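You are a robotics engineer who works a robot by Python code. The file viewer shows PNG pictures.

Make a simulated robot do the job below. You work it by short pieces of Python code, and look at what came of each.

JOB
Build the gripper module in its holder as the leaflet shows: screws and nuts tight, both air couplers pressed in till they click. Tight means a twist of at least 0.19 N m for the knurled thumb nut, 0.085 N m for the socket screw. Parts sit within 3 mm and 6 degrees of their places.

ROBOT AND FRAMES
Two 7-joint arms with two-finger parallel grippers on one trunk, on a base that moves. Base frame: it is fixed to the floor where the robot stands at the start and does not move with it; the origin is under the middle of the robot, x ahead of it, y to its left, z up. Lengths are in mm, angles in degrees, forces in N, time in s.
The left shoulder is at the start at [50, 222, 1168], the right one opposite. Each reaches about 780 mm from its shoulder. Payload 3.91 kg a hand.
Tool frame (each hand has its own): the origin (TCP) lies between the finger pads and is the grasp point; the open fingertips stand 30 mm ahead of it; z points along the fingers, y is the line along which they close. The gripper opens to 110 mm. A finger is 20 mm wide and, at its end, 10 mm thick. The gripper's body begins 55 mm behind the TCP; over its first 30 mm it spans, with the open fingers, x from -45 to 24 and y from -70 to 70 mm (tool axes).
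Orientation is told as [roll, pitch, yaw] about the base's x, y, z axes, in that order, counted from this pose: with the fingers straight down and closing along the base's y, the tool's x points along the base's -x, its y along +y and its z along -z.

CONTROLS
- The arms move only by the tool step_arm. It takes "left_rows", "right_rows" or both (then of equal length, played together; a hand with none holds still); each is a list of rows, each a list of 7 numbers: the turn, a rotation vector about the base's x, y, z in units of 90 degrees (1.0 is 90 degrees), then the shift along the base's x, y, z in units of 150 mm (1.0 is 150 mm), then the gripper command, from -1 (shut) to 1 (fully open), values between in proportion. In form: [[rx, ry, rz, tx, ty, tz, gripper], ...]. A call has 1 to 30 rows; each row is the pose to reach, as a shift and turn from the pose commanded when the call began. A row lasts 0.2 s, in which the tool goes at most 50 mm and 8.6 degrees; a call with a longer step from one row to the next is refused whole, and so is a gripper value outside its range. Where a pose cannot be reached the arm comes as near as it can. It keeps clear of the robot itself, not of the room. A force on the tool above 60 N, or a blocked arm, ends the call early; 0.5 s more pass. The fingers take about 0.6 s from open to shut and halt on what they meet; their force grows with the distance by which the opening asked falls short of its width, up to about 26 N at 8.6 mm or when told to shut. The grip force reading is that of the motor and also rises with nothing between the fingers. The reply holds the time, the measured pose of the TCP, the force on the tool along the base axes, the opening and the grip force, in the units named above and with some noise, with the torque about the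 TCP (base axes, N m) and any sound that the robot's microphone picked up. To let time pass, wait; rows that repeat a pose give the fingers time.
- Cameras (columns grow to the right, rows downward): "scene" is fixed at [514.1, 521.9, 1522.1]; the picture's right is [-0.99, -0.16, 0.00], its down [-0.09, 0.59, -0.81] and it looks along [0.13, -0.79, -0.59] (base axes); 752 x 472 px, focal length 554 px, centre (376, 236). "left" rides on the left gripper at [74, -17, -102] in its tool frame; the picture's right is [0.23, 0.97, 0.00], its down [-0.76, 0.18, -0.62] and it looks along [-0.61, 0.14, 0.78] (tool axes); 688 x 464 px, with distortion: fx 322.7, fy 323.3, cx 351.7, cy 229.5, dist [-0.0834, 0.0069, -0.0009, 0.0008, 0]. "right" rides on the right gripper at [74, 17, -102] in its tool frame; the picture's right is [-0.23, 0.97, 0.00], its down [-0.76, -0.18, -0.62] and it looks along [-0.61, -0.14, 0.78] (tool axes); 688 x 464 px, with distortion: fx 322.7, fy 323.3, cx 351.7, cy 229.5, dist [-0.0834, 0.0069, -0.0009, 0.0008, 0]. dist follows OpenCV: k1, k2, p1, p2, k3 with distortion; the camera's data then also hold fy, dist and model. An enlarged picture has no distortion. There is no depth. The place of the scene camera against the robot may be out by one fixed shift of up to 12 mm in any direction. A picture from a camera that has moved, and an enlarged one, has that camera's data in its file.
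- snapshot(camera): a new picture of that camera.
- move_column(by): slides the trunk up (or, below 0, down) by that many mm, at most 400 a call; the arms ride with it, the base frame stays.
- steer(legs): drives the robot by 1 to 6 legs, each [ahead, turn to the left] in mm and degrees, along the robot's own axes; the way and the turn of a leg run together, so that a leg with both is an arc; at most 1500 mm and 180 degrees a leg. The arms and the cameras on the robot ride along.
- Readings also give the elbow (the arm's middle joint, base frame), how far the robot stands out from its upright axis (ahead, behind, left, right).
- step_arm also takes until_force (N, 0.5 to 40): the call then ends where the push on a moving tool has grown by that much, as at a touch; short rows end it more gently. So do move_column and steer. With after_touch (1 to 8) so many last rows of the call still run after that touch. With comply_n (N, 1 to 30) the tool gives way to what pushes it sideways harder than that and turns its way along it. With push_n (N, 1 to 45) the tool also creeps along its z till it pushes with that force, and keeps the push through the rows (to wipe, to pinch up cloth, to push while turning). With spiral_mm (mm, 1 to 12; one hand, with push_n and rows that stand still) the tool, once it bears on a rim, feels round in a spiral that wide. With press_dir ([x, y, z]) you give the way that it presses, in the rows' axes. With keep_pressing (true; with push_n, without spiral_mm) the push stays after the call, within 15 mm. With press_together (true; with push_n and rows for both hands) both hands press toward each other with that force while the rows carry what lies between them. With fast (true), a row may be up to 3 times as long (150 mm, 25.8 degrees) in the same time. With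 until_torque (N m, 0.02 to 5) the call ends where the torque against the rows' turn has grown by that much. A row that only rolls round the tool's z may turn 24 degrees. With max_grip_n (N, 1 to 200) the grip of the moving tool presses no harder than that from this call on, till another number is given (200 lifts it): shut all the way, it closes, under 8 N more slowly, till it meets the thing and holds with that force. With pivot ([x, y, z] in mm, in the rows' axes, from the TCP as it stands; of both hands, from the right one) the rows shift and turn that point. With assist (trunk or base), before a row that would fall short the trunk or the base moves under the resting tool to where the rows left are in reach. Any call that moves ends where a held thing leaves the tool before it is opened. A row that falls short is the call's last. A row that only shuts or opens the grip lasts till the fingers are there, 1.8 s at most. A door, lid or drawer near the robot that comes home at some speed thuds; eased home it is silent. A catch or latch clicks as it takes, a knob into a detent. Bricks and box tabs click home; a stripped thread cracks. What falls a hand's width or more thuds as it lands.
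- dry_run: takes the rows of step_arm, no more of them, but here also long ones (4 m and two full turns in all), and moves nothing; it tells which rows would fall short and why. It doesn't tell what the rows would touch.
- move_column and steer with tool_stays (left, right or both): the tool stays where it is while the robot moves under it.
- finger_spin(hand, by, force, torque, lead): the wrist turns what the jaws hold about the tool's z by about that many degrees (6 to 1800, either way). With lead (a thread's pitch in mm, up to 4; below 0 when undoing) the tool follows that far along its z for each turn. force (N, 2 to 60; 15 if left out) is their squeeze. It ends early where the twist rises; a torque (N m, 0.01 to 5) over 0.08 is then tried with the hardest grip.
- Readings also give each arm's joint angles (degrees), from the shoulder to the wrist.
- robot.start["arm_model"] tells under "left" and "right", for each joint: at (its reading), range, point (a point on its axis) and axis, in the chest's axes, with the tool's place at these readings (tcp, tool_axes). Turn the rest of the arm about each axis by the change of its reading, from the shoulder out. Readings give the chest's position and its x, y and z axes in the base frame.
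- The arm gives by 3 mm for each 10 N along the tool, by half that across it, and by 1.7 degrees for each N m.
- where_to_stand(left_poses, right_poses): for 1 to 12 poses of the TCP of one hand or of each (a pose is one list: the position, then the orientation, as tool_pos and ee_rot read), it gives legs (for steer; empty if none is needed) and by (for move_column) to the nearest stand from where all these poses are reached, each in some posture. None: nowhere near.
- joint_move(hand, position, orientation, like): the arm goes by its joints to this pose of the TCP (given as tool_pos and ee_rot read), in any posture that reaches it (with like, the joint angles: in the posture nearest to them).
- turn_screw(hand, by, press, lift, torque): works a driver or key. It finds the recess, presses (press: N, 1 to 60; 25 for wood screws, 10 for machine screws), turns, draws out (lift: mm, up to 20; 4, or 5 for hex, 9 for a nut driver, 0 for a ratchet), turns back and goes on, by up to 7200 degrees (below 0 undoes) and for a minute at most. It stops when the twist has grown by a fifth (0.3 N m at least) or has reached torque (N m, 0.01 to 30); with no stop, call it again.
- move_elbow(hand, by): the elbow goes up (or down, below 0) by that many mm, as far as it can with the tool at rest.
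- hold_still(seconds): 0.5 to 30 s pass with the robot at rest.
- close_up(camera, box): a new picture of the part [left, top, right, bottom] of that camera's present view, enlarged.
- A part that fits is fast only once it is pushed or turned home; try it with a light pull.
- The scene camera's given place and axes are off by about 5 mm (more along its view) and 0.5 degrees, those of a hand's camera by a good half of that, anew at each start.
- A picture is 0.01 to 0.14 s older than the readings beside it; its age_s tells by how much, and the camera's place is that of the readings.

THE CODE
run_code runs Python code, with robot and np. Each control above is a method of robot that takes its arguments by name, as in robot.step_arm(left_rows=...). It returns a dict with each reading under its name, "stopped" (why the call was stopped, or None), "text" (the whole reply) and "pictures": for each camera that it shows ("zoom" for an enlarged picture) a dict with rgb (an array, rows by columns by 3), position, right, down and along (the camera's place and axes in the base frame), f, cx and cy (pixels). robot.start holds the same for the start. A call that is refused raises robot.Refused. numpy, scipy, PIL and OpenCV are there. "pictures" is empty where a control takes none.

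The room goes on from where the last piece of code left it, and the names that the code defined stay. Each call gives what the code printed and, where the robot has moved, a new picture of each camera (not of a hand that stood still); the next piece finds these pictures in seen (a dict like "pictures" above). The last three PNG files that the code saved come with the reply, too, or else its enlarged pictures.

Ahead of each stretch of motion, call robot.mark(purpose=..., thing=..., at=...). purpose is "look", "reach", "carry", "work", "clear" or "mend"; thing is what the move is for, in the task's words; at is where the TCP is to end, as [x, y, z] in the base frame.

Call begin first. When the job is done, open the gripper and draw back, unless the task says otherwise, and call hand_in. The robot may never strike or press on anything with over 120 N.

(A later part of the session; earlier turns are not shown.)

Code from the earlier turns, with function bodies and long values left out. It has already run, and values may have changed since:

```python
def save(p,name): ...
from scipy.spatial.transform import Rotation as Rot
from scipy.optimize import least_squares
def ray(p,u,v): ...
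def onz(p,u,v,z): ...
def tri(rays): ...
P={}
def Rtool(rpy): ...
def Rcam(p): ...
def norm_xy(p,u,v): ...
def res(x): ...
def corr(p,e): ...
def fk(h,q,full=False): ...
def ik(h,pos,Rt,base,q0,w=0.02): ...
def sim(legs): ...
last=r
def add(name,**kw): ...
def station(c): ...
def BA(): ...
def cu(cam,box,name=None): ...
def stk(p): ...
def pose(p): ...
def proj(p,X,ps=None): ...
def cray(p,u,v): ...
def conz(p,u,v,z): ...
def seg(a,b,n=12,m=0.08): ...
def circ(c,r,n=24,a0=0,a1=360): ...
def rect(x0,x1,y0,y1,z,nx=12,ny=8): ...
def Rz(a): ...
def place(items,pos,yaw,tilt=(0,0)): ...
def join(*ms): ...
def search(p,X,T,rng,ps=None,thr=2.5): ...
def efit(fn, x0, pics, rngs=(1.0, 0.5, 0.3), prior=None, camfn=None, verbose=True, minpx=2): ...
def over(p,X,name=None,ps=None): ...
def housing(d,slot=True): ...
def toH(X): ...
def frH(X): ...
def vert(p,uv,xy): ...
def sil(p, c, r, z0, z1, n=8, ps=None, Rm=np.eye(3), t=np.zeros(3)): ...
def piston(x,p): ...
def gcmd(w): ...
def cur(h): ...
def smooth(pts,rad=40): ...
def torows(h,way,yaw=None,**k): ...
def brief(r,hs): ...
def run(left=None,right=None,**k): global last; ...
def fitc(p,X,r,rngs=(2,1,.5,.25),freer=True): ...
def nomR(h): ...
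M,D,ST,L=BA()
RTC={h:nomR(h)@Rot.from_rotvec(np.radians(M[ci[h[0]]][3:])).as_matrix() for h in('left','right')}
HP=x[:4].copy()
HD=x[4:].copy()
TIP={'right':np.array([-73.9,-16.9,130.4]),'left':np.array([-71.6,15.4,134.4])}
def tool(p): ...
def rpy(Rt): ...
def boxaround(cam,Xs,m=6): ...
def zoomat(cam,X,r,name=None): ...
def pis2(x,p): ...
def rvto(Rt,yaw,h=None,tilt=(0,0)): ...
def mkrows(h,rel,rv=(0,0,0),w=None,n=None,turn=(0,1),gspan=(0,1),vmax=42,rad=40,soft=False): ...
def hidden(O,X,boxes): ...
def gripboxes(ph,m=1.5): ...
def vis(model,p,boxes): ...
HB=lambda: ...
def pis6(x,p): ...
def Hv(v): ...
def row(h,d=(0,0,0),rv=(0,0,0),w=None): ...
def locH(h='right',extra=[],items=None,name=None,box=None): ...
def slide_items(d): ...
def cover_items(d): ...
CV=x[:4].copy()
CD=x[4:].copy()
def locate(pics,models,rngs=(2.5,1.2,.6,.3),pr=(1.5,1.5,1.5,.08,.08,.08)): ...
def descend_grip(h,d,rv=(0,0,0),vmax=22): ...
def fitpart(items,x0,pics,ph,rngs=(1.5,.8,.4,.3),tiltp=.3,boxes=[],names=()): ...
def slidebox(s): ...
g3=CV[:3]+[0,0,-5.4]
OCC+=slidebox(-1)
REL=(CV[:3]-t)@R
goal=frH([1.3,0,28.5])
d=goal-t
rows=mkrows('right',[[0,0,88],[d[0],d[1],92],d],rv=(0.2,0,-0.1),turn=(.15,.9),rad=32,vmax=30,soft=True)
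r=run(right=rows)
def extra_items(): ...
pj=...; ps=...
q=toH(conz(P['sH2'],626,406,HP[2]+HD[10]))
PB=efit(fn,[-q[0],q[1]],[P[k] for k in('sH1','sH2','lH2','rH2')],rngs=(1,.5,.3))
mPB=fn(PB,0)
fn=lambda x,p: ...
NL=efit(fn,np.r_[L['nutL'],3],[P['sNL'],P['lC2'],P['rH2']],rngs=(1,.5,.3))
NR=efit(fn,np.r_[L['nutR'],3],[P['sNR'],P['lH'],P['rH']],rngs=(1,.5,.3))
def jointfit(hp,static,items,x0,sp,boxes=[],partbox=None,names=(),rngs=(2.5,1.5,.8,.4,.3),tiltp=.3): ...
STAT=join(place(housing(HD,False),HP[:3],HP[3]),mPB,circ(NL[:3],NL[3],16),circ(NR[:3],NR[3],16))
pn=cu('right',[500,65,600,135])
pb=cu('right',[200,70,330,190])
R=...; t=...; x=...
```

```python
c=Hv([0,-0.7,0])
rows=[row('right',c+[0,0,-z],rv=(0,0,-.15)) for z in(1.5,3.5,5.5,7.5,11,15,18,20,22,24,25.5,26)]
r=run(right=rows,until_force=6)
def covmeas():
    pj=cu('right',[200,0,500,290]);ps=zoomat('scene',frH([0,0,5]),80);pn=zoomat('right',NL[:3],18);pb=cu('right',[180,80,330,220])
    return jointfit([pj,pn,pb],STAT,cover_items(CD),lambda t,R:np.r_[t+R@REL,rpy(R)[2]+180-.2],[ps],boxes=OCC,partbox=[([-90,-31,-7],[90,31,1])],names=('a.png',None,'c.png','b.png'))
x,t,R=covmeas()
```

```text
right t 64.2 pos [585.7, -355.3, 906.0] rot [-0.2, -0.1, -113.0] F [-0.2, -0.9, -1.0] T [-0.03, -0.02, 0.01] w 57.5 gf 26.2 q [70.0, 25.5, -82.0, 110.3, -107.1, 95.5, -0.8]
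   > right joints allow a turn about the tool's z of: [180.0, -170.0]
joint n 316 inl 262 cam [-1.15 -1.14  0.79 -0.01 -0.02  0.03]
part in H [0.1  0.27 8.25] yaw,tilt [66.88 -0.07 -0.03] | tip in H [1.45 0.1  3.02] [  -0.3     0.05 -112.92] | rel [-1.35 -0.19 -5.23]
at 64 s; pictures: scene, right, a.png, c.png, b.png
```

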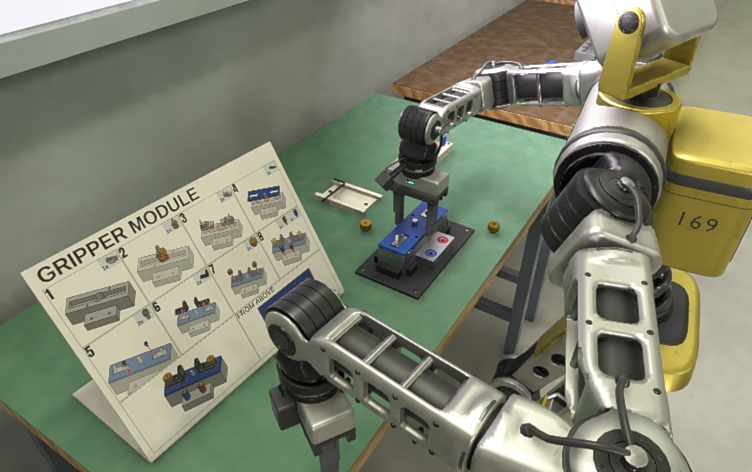

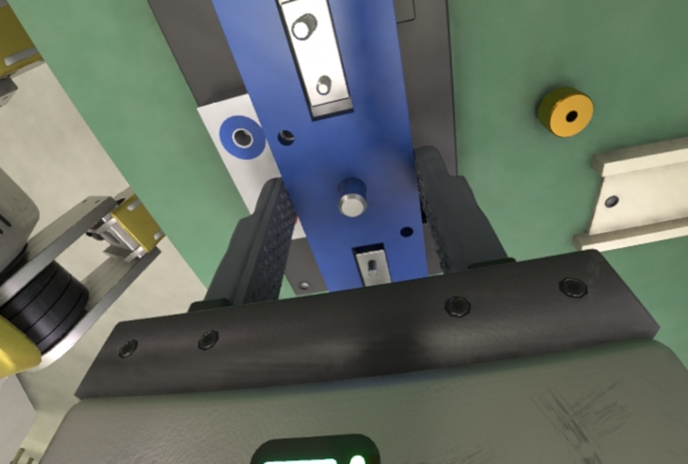

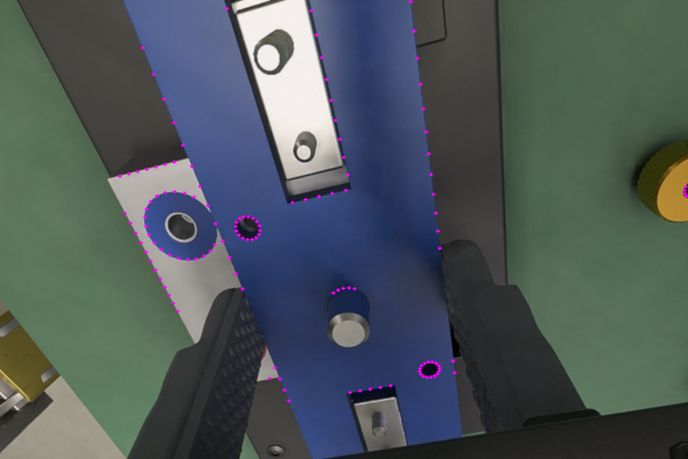

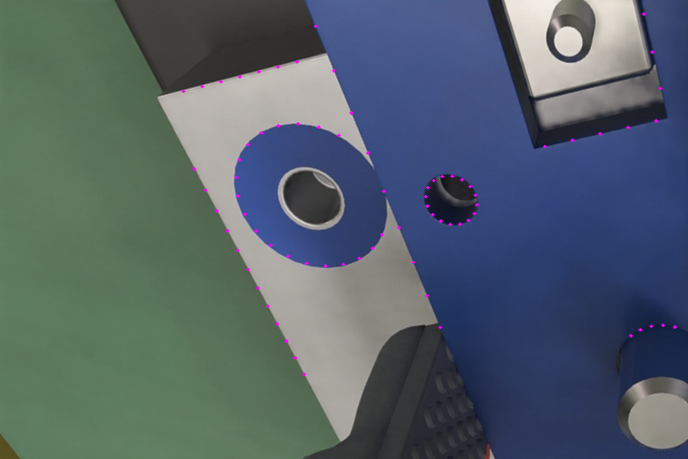

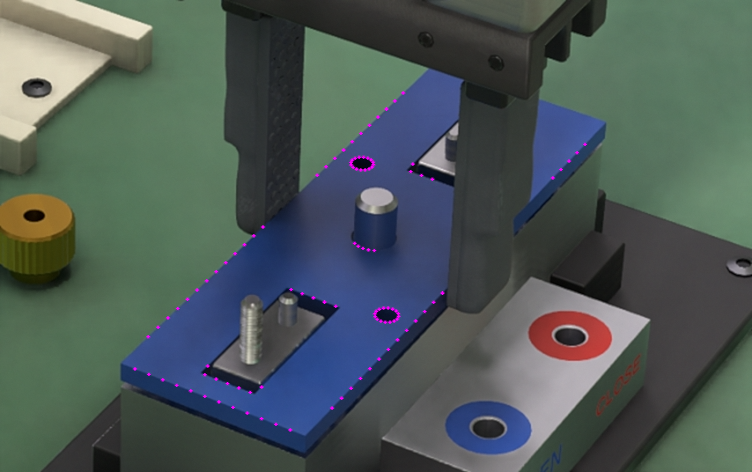

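```python
c=Hv([-0.1,-0.25,0])
rows=[row('right',c+[0,0,-z],rv=(0,0,.25)) for z in(.5,1.2,1.9,2.5,3.1,3.7,4.3,4.9)]
r=run(right=rows,until_force=5)
x,t,R=covmeas()
```

```text
right t 66.4 pos [586.4, -355.5, 904.3] rot [-0.1, 0.0, -112.9] F [0.0, 0.0, 0.0] T [0.0, -0.06, 0.01] w 57.5 gf 25.9 q [69.8, 25.6, -82.1, 110.2, -107.4, 95.2, -0.9]
   > right joints allow a turn about the tool's z of: [180.0, -170.0]
   > stopped in row 8 (right hand): the force on the tool changed by as much as was asked; the commanded pose now lies on the row's line, as far along as the tool got
STOPPED stopped in row 8 (right hand): the force on the tool changed by as much as was asked; the commanded pose now lies on the row's line, as far along as the tool got
joint n 314 inl 261 cam [-0.96 -1.35  0.18 -0.01  0.04 -0.01]
part in H [0.16 0.3  6.14] yaw,tilt [66.9   0.01 -0.08] | tip in H [1.45 0.16 0.82] [  -0.11   -0.   -112.82] | rel [-1.29 -0.15 -5.32]
at 66 s; pictures: scene, a.png, c.png, b.png
```

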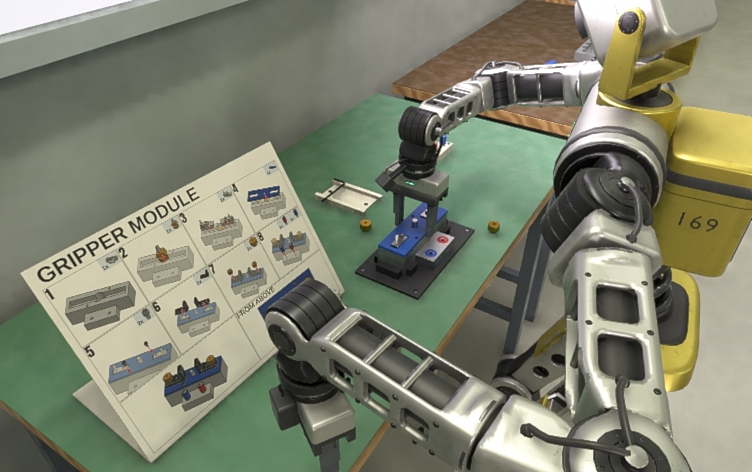

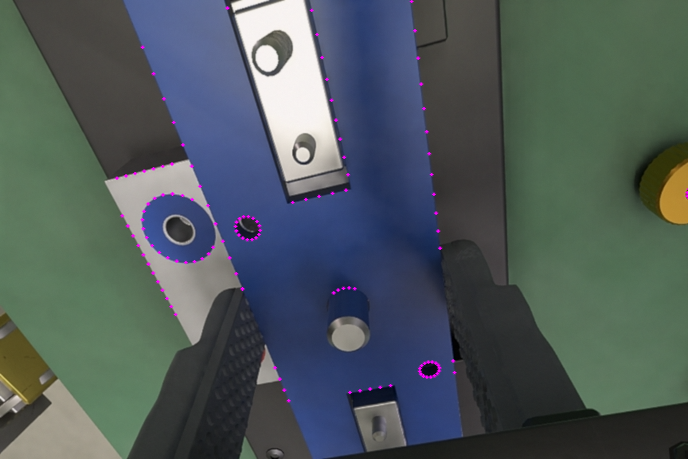

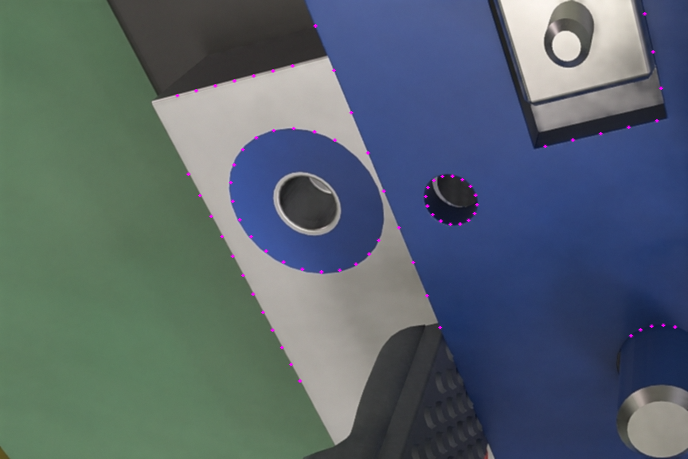

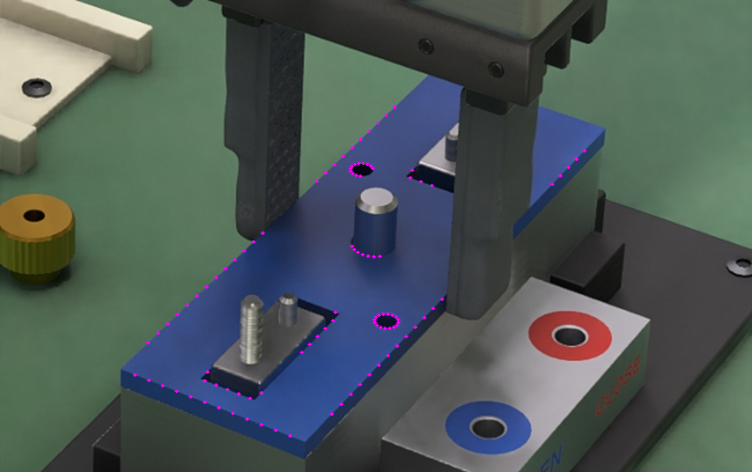

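```python
P['sS1']=zoomat('scene',L['scr1']-[0,0,4],14,'a.png');P['sS2']=zoomat('scene',L['scr2']-[0,0,4],14)
P['sCR']=zoomat('scene',L['cplR']-[0,0,16],26,'b.png');P['sCB']=zoomat('scene',L['cplB']-[0,0,16],26)
cu('scene',[128,300,164,328],'c.png')
print(L['scr1'],L['scr2'],L['cplR'],L['cplB'],L['blkb1'])
for k,nm in(('sS1','scr1'),('sCR','cplR')):
    print([ (z,proj(P[k],L[nm]-[0,0,z])[0]) for z in(0,5,10,20,30)],P[k]['f']/((L[nm]-pose(P[k])[0])@pose(P[k])[1][:,2]))
print(tri([cray(P['sB'],371,286),cray(P['rB2'],648,75)]),tri([cray(P['sB'],298,263),cray(P['rB2'],645,166)]),tri([cray(P['sB'],576,103),cray(P['rB2'],33,136)]))
```

```text
[ 617.27 -645.95  848.7 ] [ 598.02 -692.1   848.61] [ 578.71 -738.22  870.8 ] [ 559.44 -784.35  870.79] [ 633.19 -634.28  840.98]
[(0, array([376.42, 212.72])), (5, array([375.04, 241.58])), (10, array([373.67, 270.31])), (20, array([370.94, 327.39])), (30, array([368.23, 383.97]))] 6.609581483497622
[(0, array([381.38, 146.44])), (5, array([379.37, 175.02])), (10, array([377.38, 203.47])), (20, array([373.41, 260.01])), (30, array([369.48, 316.07]))] 6.351804124759596
(array([ 610.27, -616.08,  839.89]), [0.21, 0.21]) (array([ 643.56, -629.82,  839.98]), [0.07, 0.07]) (array([ 533.  , -800.11,  839.88]), [0.07, 0.07])
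at 66 s; pictures: a.png, b.png, c.png
```

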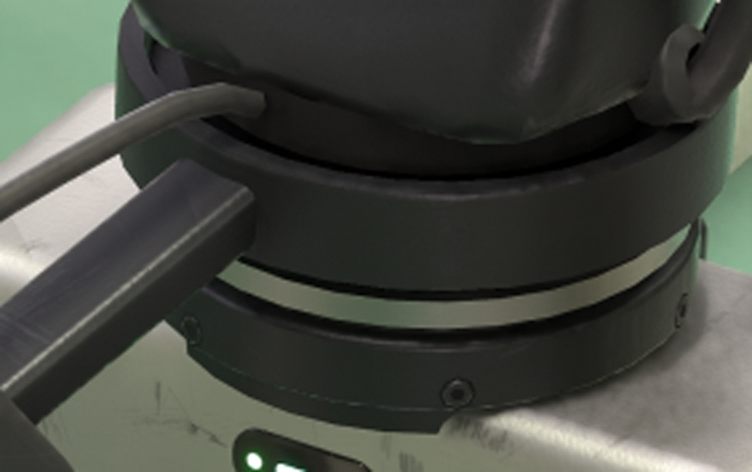

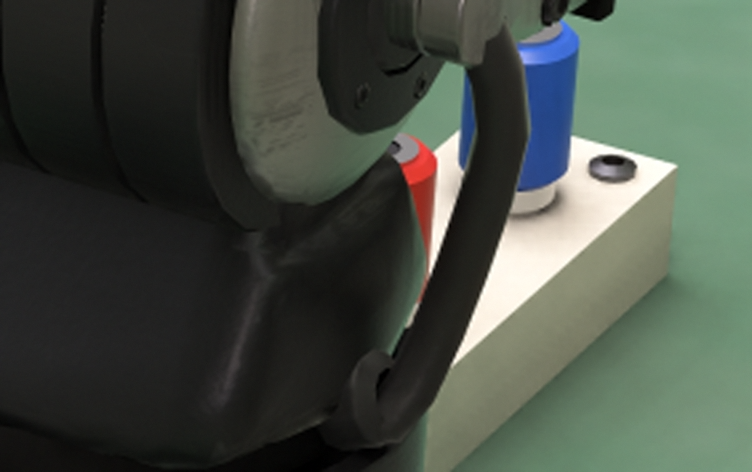

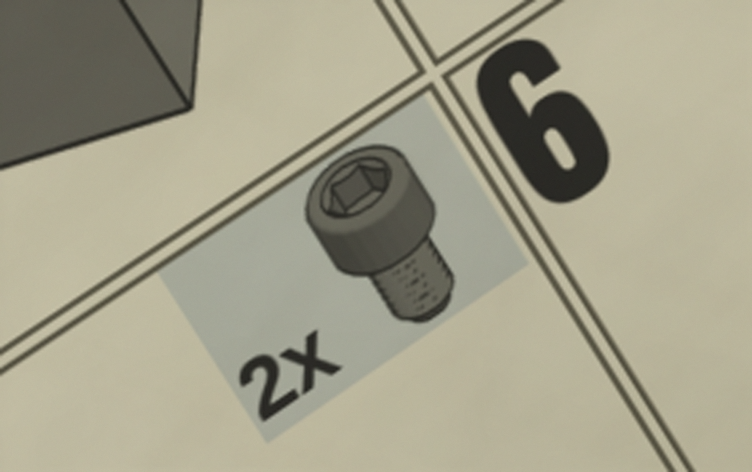

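```python
X=np.vstack([circ(L['scr1']-[0,0,z],r_,24)[0] for z,r_ in((0,4.5),(6,5),(8.8,3))])
over(P['sScr'],X,'a.png')
X=np.vstack([circ(L['cplR']-[0,0,z],r_,24)[0] for z,r_ in((0,6),(3,9),(25,9),(30.9,7))])
over(P['sCpl'],X,'b.png');
```

```text
at 66 s; pictures: a.png, b.png
```

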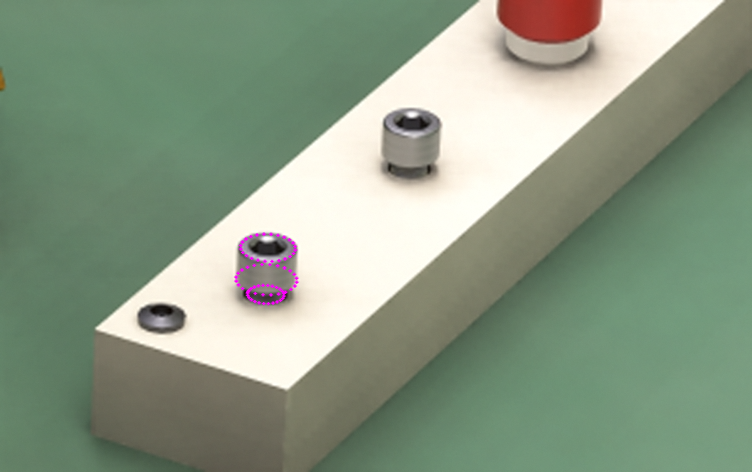

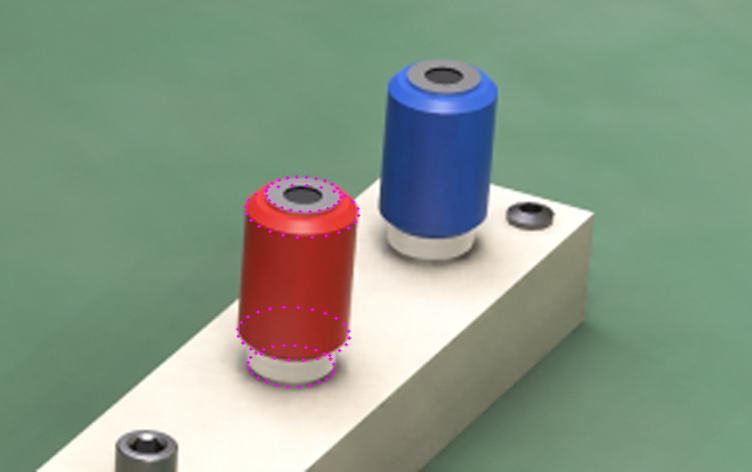

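```python
robot.mark(purpose='clear',thing='cover plate',at=list(t+[0,0,75]))
c=Hv([-0.15,-0.3,0])
r=run(right=[row('right',c,rv=(0,0,.25)),row('right',c,rv=(0,0,.25)),row('right',c,rv=(0,0,.25),w=68)])
gs=L['scr1']+[0,0,-5.3]
d=gs+[0,0,18]-t
robot.mark(purpose='reach',thing='socket screw',at=list(gs+[0,0,30]))
rows=mkrows('right',[[0,0,50],[d[0],d[1],32],d],rv=(0,0,-122-rpy(R)[2]),w=24,gspan=(.15,.7),turn=(.1,.9),rad=22,vmax=38)
r=run(right=rows)
ps=zoomat('scene',frH([0,0,5]),80)
x=efit(lambda x,p:vis(place(cover_items(CD),frH([x[0],x[1],6.05]),x[2]),p,[]),[0,0,HP[3]],[ps],rngs=(1,.5,.3));print('cover',x);CVH=np.r_[frH([x[0],x[1],6.05]),x[2]]
over(ps,place(cover_items(CD),CVH[:3],CVH[3])[0],'a.png')
BL=[np.array(v) for v in([610.27,-616.08,839.9],[643.56,-629.82,839.9],[566.3,-813.9,839.9],[533.0,-800.11,839.9])]
def block(x,p=None): return place(rect(-x[3],x[3],-x[4],x[4],0,40,10),[x[0],x[1],839.9],x[2])
BK=efit(block,[588.3,-715,67.25,99.9,18],[P['sB'],P['rB2'],P['rB3']],rngs=(1,.5,.3));print(BK)
pj=cu('right',[270,70,440,215]);
mb=join(block(BK),circ(L['scr1'],4.5,24),circ(L['scr2'],4.5,24))
mb=vis(mb,pj,gripboxes(pj));locate([pj],[mb]);over(pj,mb[0],'b.png');t,R=tool(pj);print(t,rpy(R),gs-t)
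zoomat('scene',gs+[0,0,8],25,'c.png');
```

```text
right t 67.3 pos [586.9, -355.5, 904.1] rot [0.1, 0.0, -112.5] F [0.1, 0.3, 0.6] T [-0.01, -0.02, -0.01] w 68.3 gf 0.0 q [69.9, 25.8, -82.1, 110.3, -107.4, 95.1, -1.5]
   > left_mean force: [-0.27, -0.12, 0.15]
   > right_mean force: [-0.26, 0.03, 0.07]
   > right joints allow a turn about the tool's z of: [180.0, -170.0]
right t 70.1 pos [615.9, -644.7, 887.8] rot [0.1, 0.0, -121.4] F [0.7, -0.1, -0.5] T [-0.03, -0.05, 0.0] w 24.3 gf 0.1 q [67.7, 55.3, -74.7, 88.6, -102.5, 86.4, -43.1]
   > right joints allow a turn about the tool's z of: [220.0, -130.0]
fit n 193 of 200 inl 179
cover [-0.37 -0.   67.28]
fit n 246 of 300 inl 234
[ 588.46 -715.23   67.27  100.05   18.07]
fit n 41 of 54 inl 24
cam corr [ 0.36  0.76 -0.13  0.01 -0.   -0.01]
[ 616.92 -646.04  859.24] [  -0.08    0.06 -121.32] [  0.35   0.09 -15.83]
at 70 s; pictures: scene, right, a.png, b.png, c.png
```

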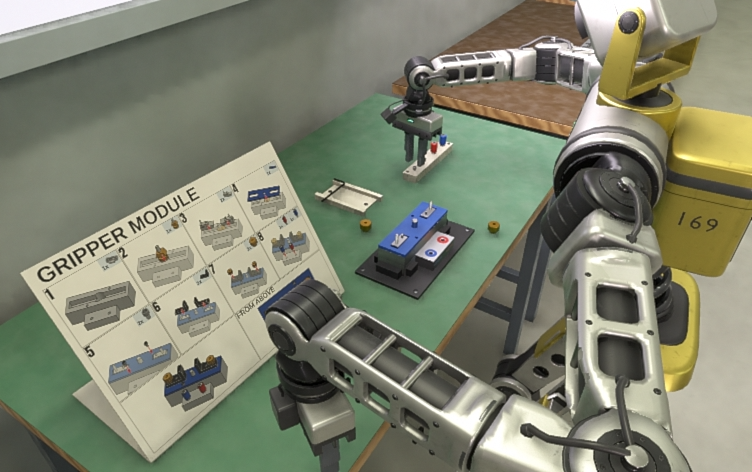

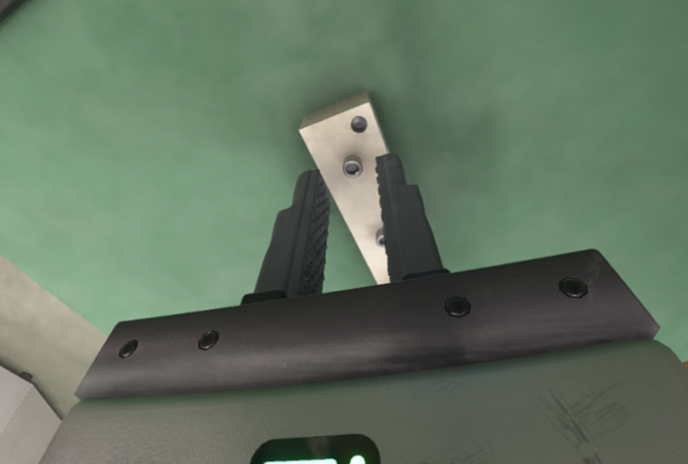

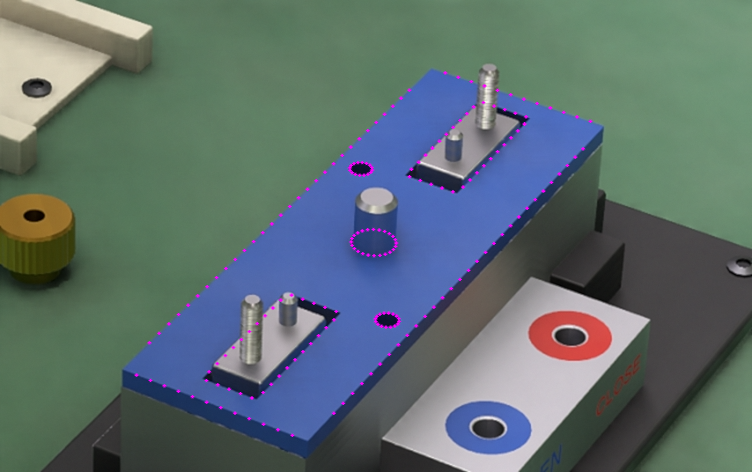

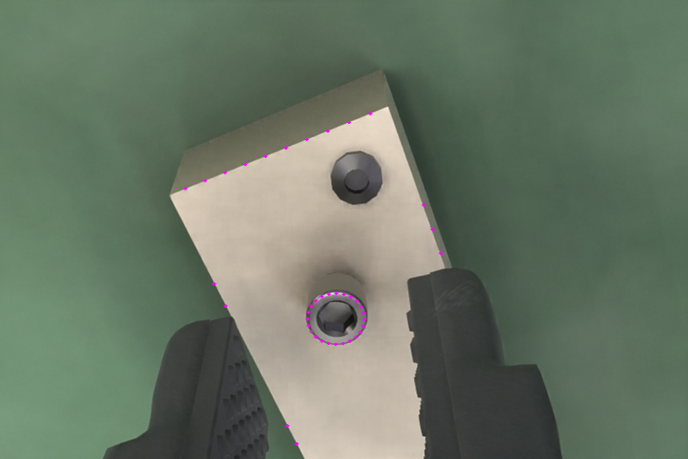

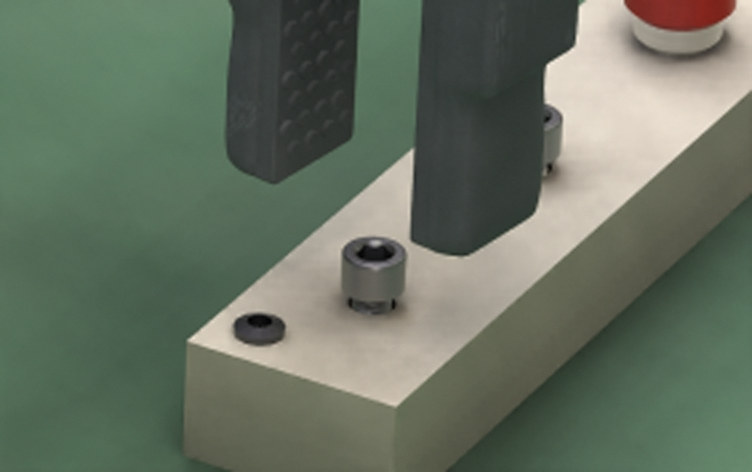

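```python
def fingmodel(h,t,R):
    w=last[h+'_gripper_width']/2+.85;it=[]
    for s in(1,-1):
        it+=[seg((9.9,s*w,-2),(9.9,s*w,-18),8),seg((-9.9,s*w,-2),(-9.9,s*w,-18),8),seg((-8,s*w,0),(8,s*w,0),12)]
    X,T=join(*it);return X@R.T+t,T@R.T
def locate2(hp,static,sp,boxes=[],names=(),rngs=(2.5,1.5,.8,.4,.3)):
    h={'l':'left','r':'right'}[hp[0]['cam']]
    k=stk(hp[0]);ST.pop(k,None);O,Rc=pose(hp[0]);t0,R0_=tool(hp[0]);m0=fingmodel(h,t0,R0_)
    data=[(p,~hidden(O,static[0],gripboxes(hp[0],1.5)+boxes+HB())) for p in hp]+[(p,~hidden(pose(p)[0],m0[0],gripboxes(hp[0],-1.0))) for p in sp]
    def geo(x,p,kk):
        dR=Rot.from_rotvec(np.radians(x[3:6])).as_matrix()
        if p['cam']!='s': return static[0][kk],static[1][kk],(O+x[:3],dR@Rc)
        X,T=fingmodel(h,O+x[:3]+dR@(t0-O),dR@R0_);return X[kk],T[kk],pose(p)
    x=np.zeros(6);pr_=np.array([1.5,1.5,1.5,.07,.07,.07])
    for it,rg in enumerate(rngs):
        ob=[]
        for d in data:
            X,T,ps_=geo(x,*d);sc=d[0]['f']/np.median((X-ps_[0])@ps_[1][:,2]);ob.append(search(d[0],X,T,max(2,rg*sc),ps_)+(sc,))
        def res(x):
            out=[]
            for d,(m,n,ok,sc) in zip(data,ob):
                X,T,ps_=geo(x,*d);out.append(((proj(d[0],X,ps_)-m)*n).sum(1)[ok]/max(.5,sc*max(.08 if d[0]['cam']!='s' else .15,rg*.25)))
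            return np.concatenate(out+[np.repeat(x/pr_,16)/3])
        s=least_squares(res,x,loss='soft_l1' if it<len(rngs)-2 else 'cauchy');x=s.x
    n=sum(o[2].sum() for o in ob);ST[k]=geo(x,*data[0])[2]
    for d,nm in zip(data,names):
        if nm: over(d[0],geo(x,*d)[0],nm)
    t,R=tool(hp[0]);print('loc n',n,'inl',(np.abs(s.fun[:n])<1.5).sum(),'cam',x,'tip',t,'H',toH(t),rpy(R));return t,R
ps=zoomat('scene',gs+[0,0,8],25)
mb=join(place(rect(-BK[3],BK[3],-BK[4],BK[4],0,80,20),[BK[0],BK[1],839.9],BK[2]))
t,R=locate2([pj],mb,[ps],names=('a.png','b.png'))
S1=efit(lambda x,p:circ(x[:3],x[3],24),np.r_[L['scr1'],4.5],[pj,ps],rngs=(.5,.3));print(S1,L['scr1'])
print(tri([cray(pj,337,318.5),cray(ps,374,250)]))
```

```text
loc n 68 inl 57 cam [ 0.12  0.81  0.05  0.   -0.09 -0.01] tip [ 616.88 -646.    859.35] H [-254.66 -139.6   -14.46] [  -0.01    0.1  -121.32]
fit n 48 of 48 inl 37
[ 617.31 -645.97  848.79    4.71] [ 617.27 -645.95  848.7 ]
(array([ 617.49, -645.83,  849.17]), [0.09, 0.09])
at 70 s; pictures: a.png, b.png
```

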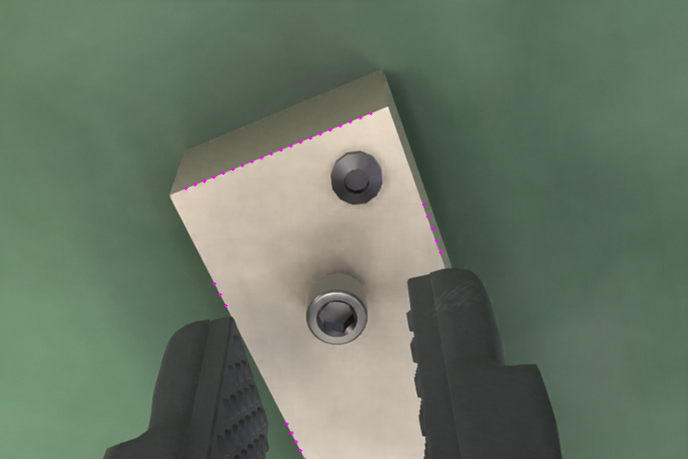

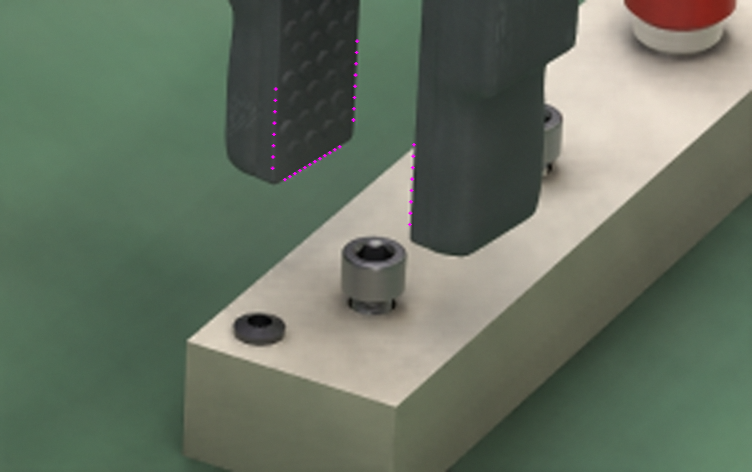

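```python
gs=np.array([617.35,-645.93,843.6])
r=descend_grip('right',gs-t,rv=(0,0,-.5),vmax=10)
pj=cu('right',[270,85,440,215]);ps=zoomat('scene',gs+[0,0,5],25)
t,R=locate2([pj],mb,[ps],names=('a.png','b.png'));print(gs-t)
pz=cu('right',[305,140,390,200],'c.png')
uv,x=fitc(pz,S1[:3],4.7,rngs=(1,.5,.3));print(x,(np.r_[x[:2],S1[2]]-t)@R)
```

```text
right t 71.7 pos [617.8, -645.8, 873.7] rot [0.0, 0.0, -122.3] F [-1.1, -0.4, 1.2] T [-0.01, 0.0, 0.01] w 8.4 gf 26.3 q [66.2, 54.4, -75.2, 87.0, -103.4, 84.6, -42.6]
   > left_mean force: [0.05, 0.15, -0.42]
   > right_mean force: [0.24, 0.54, -0.18]
   > right joints allow a turn about the tool's z of: [220.0, -130.0]
loc n 44 inl 40 cam [-1.8   0.18 -0.47 -0.   -0.   -0.02] tip [ 618.53 -645.74  844.41] H [-253.78 -141.03  -29.4 ] [  -0.05    0.03 -122.26]
[-1.18 -0.19 -0.81]
[ 617.31 -645.61    4.19] [-0.54 -1.11 -4.38]
at 72 s; pictures: scene, right, a.png, b.png, c.png
```

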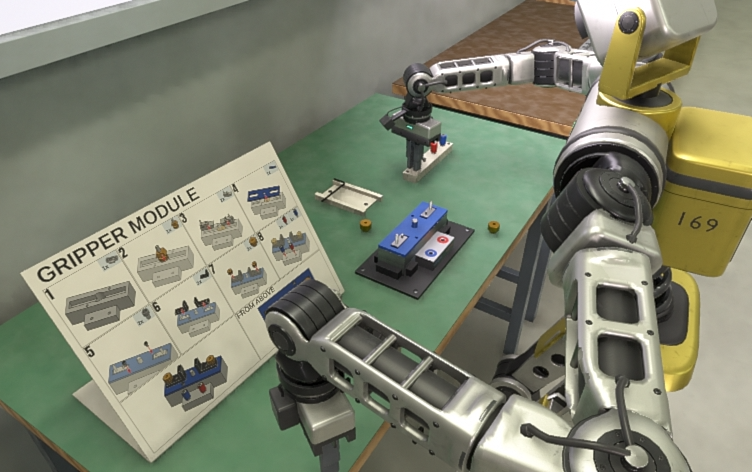

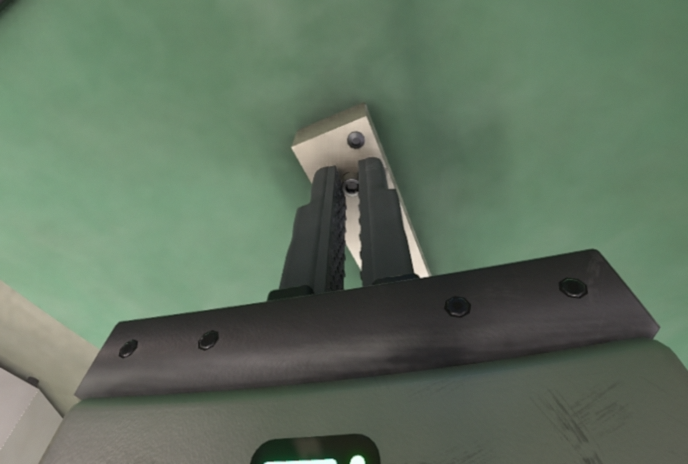

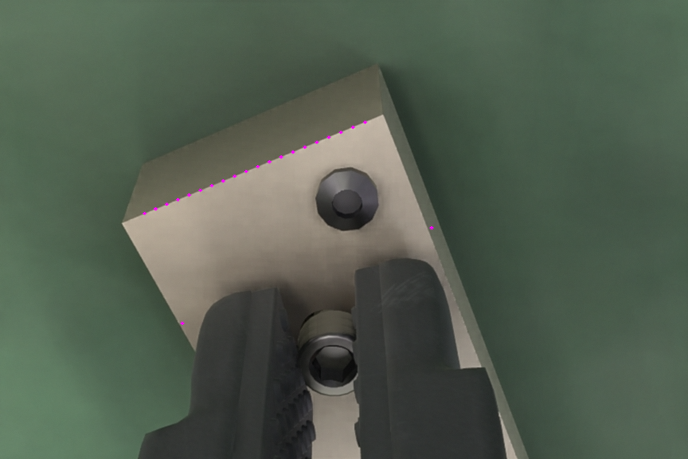

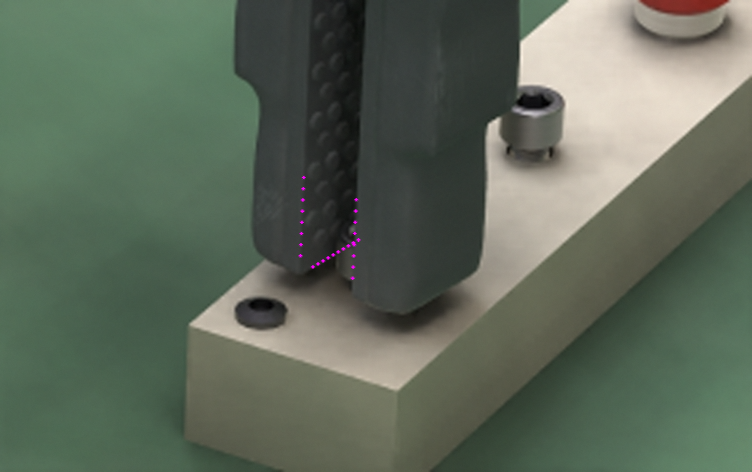

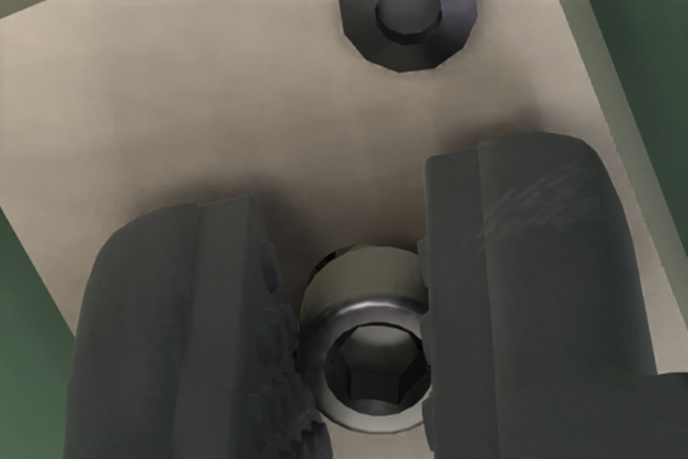

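```python
goal=frH([-30,-21,22]);d=goal-t
robot.mark(purpose='carry',thing='socket screw',at=list(frH([-30,-21,41])))
rows=mkrows('right',[[0,0,70],[d[0],d[1],78],d],rad=40,vmax=34,soft=True);print(len(rows))
r=run(right=rows)
OCC=[(HP[:3],Rz(HP[3]),[-7,-7,0],[7,7,24]),(HP[:3],Rz(HP[3]),[-87.5,-28.6,0],[87.5,28.6,5.6])]+slidebox(1)+slidebox(-1)
def mkstat(nuts=True):
    it=[place(housing(HD,False)[6:],HP[:3],HP[3]),mPB,place(cover_items(CD),CVH[:3],CVH[3])]
    if nuts: it+=[circ(NL[:3],NL[3],16),circ(NR[:3],NR[3],16)]
    return join(*it)
STAT=mkstat()
if not r['stopped']:
    pj=cu('right',[170,0,500,230]);ps=zoomat('scene',goal-[0,0,6],22);pz=cu('right',[300,125,395,200],'c.png')
    t,R=locate2([pj,pz],STAT,[ps],boxes=OCC,names=('a.png',None,'b.png'))
```

```text
14
right t 74.9 pos [592.2, -393.6, 925.6] rot [-0.2, 0.2, -121.9] F [-0.6, -0.6, 1.0] T [0.01, 0.0, 0.0] w 8.4 gf 25.7 q [71.2, 31.8, -78.6, 111.4, -104.2, 96.6, 2.7]
   > right joints allow a turn about the tool's z of: [170.0, -170.0]
loc n 169 inl 145 cam [-1.61 -0.28  0.17  0.04 -0.03 -0.02] tip [ 591.81 -394.36  896.03] H [-32.25 -19.22  22.22] [  -0.28    0.35 -121.86]
at 75 s; pictures: scene, right, c.png, a.png, b.png
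```

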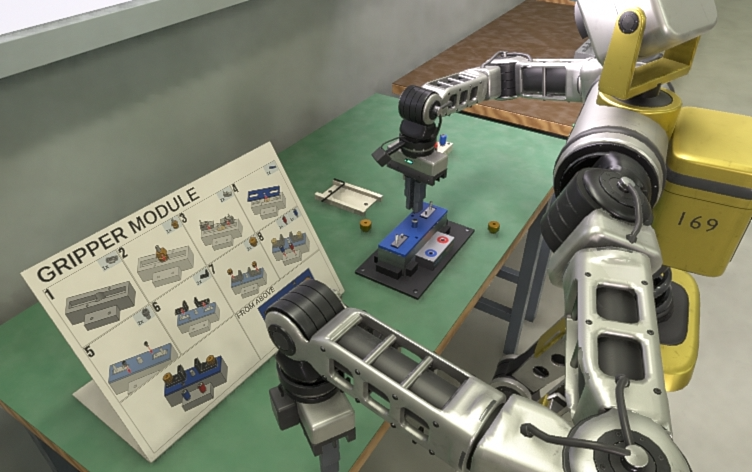

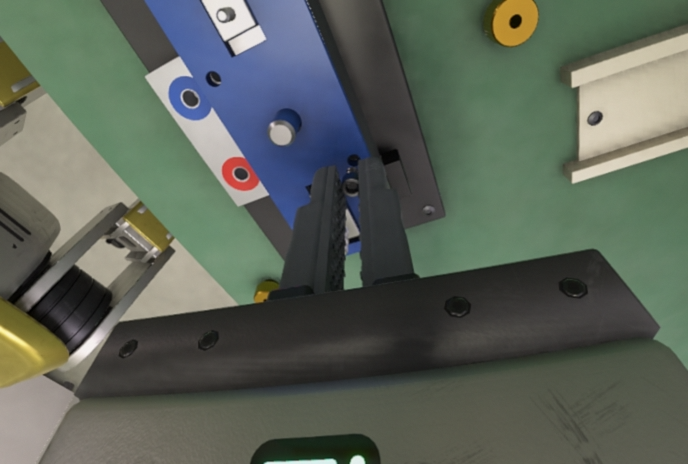

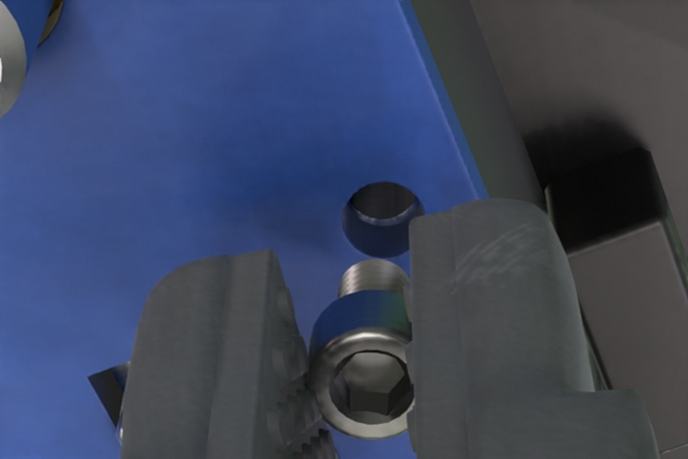

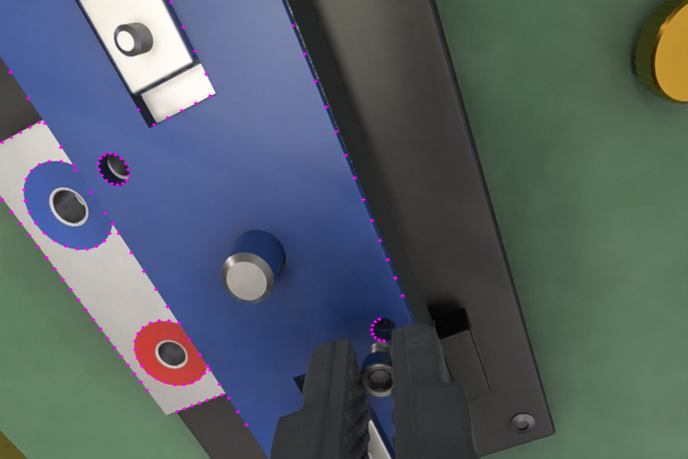

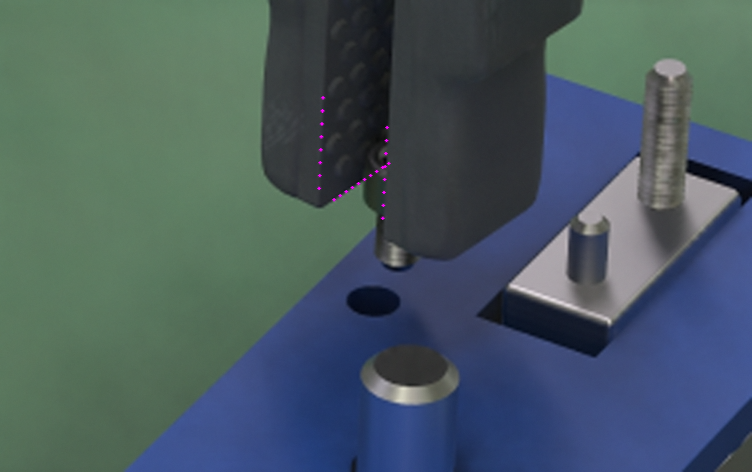

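```python
for uv in [(277,248),(409,218)]:
    d=RTC['right']@np.r_[norm_xy(pz,*uv),1];print(d/d[2]*130.4-TIP['right'])
ps2=zoomat('scene',t-[0,0,7],11);pz2=cu('right',[328,150,378,200])
def screw(x,p):
    Rm=Rot.from_rotvec(np.radians([x[3],x[4],0])).as_matrix();Ls=x[5]
    s1,a=sil(p,(0,0),2.95,-10 if p['cam']=='r' else -12,-Ls+1,8,Rm=Rm,t=x[:3]);s2,_=sil(p,(0,0),5,-1,-5.5,8,Rm=Rm,t=x[:3])
    if p['cam']=='r': it=[circ((0,0,0),3.2,20,a-60,a+240),circ((0,0,-6),5,14,a-25,a+85),circ((0,0,-Ls+.8),2.95,14,a-70,a+85),circ((0,0,-.6),5,10,a+130,a+215)]
    else: it=s1+[s2[0]]+[circ((0,0,-Ls+.8),2.95,10,a-70,a+70)]
    return place(it,x[:3],0,x[3:5])
x0=np.r_[conz(pz,370,388,t[2]+4.5),0,0,16]
x=efit(screw,x0,[pz2,ps2],rngs=(1,.6,.3,.2),prior=[2,2,2,5,5,2]);print(toH(x[:3]),x[3:],(x[:3]-t)@R)
end=x[:3]+Rot.from_rotvec(np.radians([x[3],x[4],0])).apply([0,0,-x[5]]);print('end',toH(end))
over(pz2,screw(x,pz2)[0],'a.png');over(ps2,screw(x,ps2)[0],'b.png');
```

```text
[ 9.66 -4.98  0.  ]
[9.8  5.04 0.  ]
fit n 75 of 92 inl 62
[-33.16 -18.85  26.85] [ 0.63 -2.03 15.05] [-0.93 -0.24 -4.63]
end [-32.81 -19.28  11.8 ]
at 75 s; pictures: a.png, b.png
```

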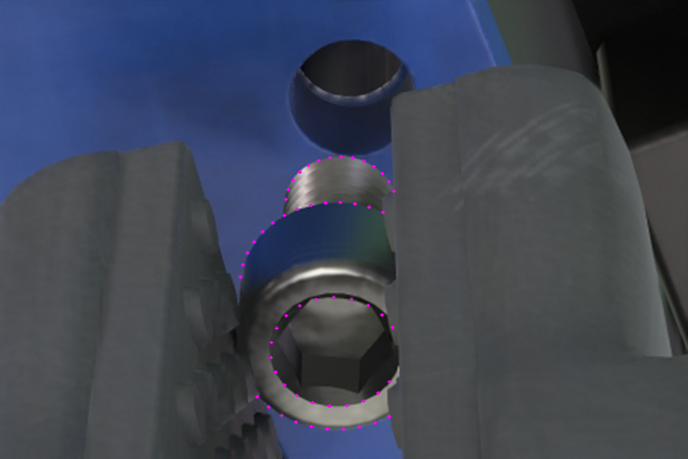

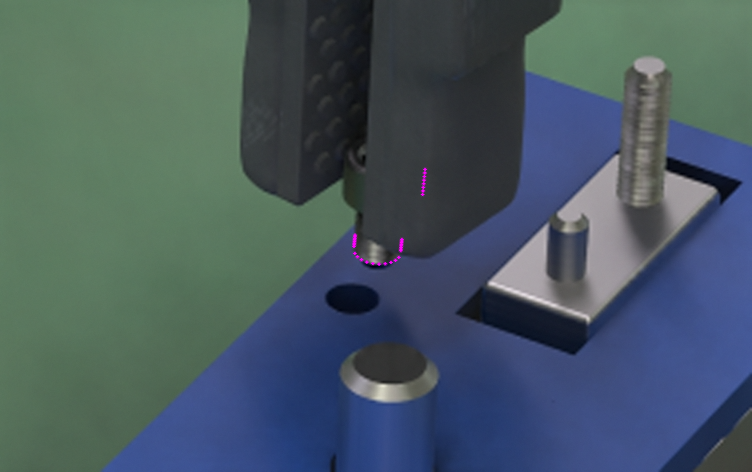

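```python
Xh=efit(lambda x,p:circ(x,3.3,24),frH([-30.3,-21,6.05]),[pz2,ps2],rngs=(.8,.4,.25));print(toH(Xh))
SREL=(end-t)@R;print(SREL)
d=Xh-end;d[2]=-3.5
r=run(right=[row('right',d*[.7,.7,.4],rv=(.15,-.15,0)),row('right',d,rv=(.25,-.25,0))])
def scrmeas(hole,names=('a.png','b.png')):
    pj=cu('right',[170,0,500,230]);pz2=cu('right',[328,150,378,200]);ps2=zoomat('scene',hole+[0,0,8],22)
    t,R=locate2([pj,pz2],STAT,[ps2],boxes=OCC)
    x=efit(screw,np.r_[t+R@HREL,0,0,15.05],[pz2,ps2],rngs=(1,.6,.3,.2),prior=[2,2,2,3,3,.2]);
    end=x[:3]+Rot.from_rotvec(np.radians([x[3],x[4],0])).apply([0,0,-x[5]]);print('head',toH(x[:3]),x[3:],(x[:3]-t)@R,'end',toH(end))
    over(pz2,screw(x,pz2)[0],names[0]);over(ps2,screw(x,ps2)[0],names[1]);return t,R,end
HREL=(x[:3]-t)@R
t,R,end=scrmeas(Xh)
```

```text
fit n 45 of 48 inl 37
[-30.11 -20.98   6.2 ]
[-0.6   0.2  10.41]
right t 75.8 pos [594.1, -392.1, 923.1] rot [0.0, 0.6, -121.9] F [0.3, 0.0, 0.1] T [0.0, 0.02, 0.02] w 8.4 gf 25.7 q [71.0, 31.2, -78.9, 110.6, -105.0, 96.0, 2.5]
   > right joints allow a turn about the tool's z of: [170.0, -170.0]
loc n 160 inl 131 cam [-2.74 -0.61 -0.88  0.02 -0.04 -0.01] tip [ 595.79 -391.64  892.32] H [-28.21 -21.84  18.51] [  -0.03    0.66 -121.83]
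fit n 75 of 92 inl 65
head [-29.08 -21.48  23.23] [ 0.62 -2.39 15.05] [-0.87 -0.22 -4.73] end [-28.69 -22.     8.19]
at 76 s; pictures: scene, right, a.png, b.png
```

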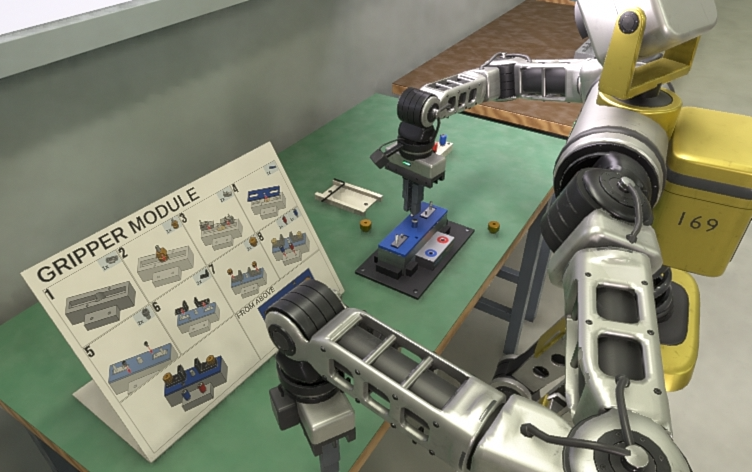

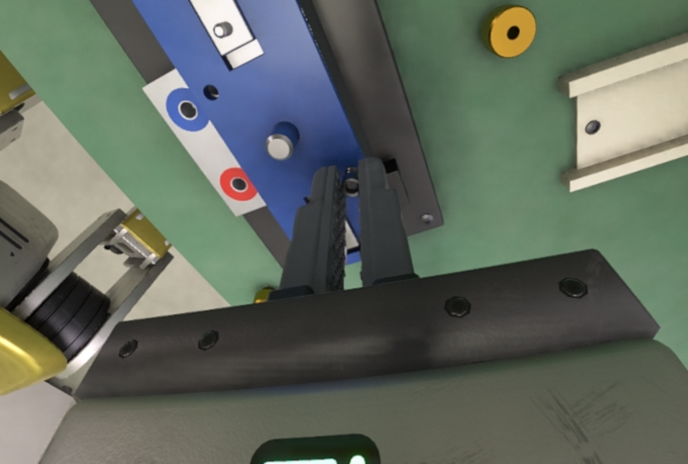

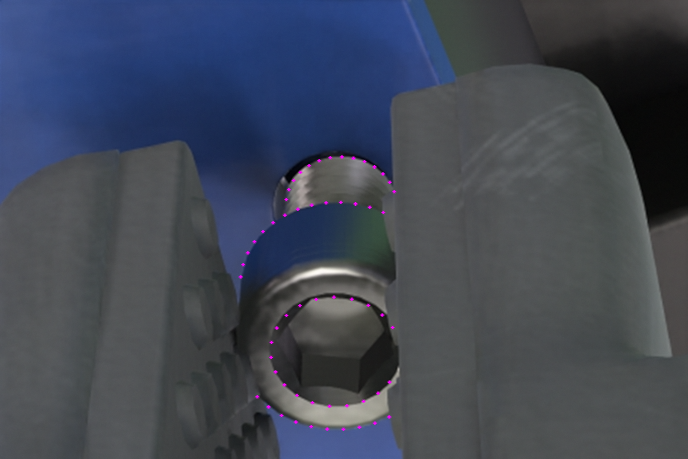

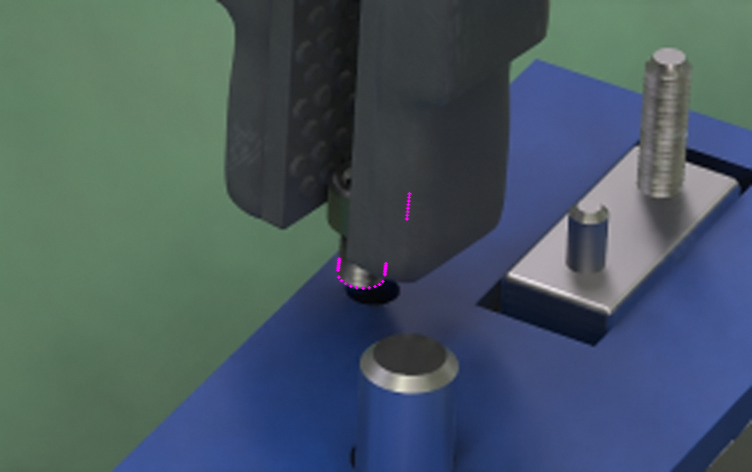

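```python
def creep(h,d,rv=(0,0,0),n=4):
    f=0.5-0.5*np.cos(np.pi*np.arange(1,n+1)/n);return [row(h,np.array(d)*a,np.array(rv)*a) for a in f]
d=Xh-end;d[2]=-0.9;print(d)
r=run(right=creep('right',d,(0,-.3,0)))
t,R,end=scrmeas(Xh)
```

```text
[-1.49 -0.92 -0.9 ]
right t 76.6 pos [595.2, -391.0, 922.8] rot [0.1, 0.6, -121.9] F [0.0, -0.7, 0.1] T [-0.02, -0.01, 0.01] w 8.4 gf 25.8 q [70.9, 31.4, -78.9, 110.9, -105.0, 96.0, 2.4]
   > right joints allow a turn about the tool's z of: [170.0, -170.0]
loc n 159 inl 137 cam [-0.66 -0.54  0.88  0.04 -0.03 -0.02] tip [ 595.25 -392.74  892.69] H [-29.43 -21.77  18.88] [   0.08    0.69 -121.91]
fit n 75 of 92 inl 65
head [-30.39 -21.35  23.46] [ 0.73 -2.77 15.1 ] [-0.96 -0.25 -4.59] end [-29.93 -21.95   8.38]
at 77 s; pictures: scene, a.png, b.png
```

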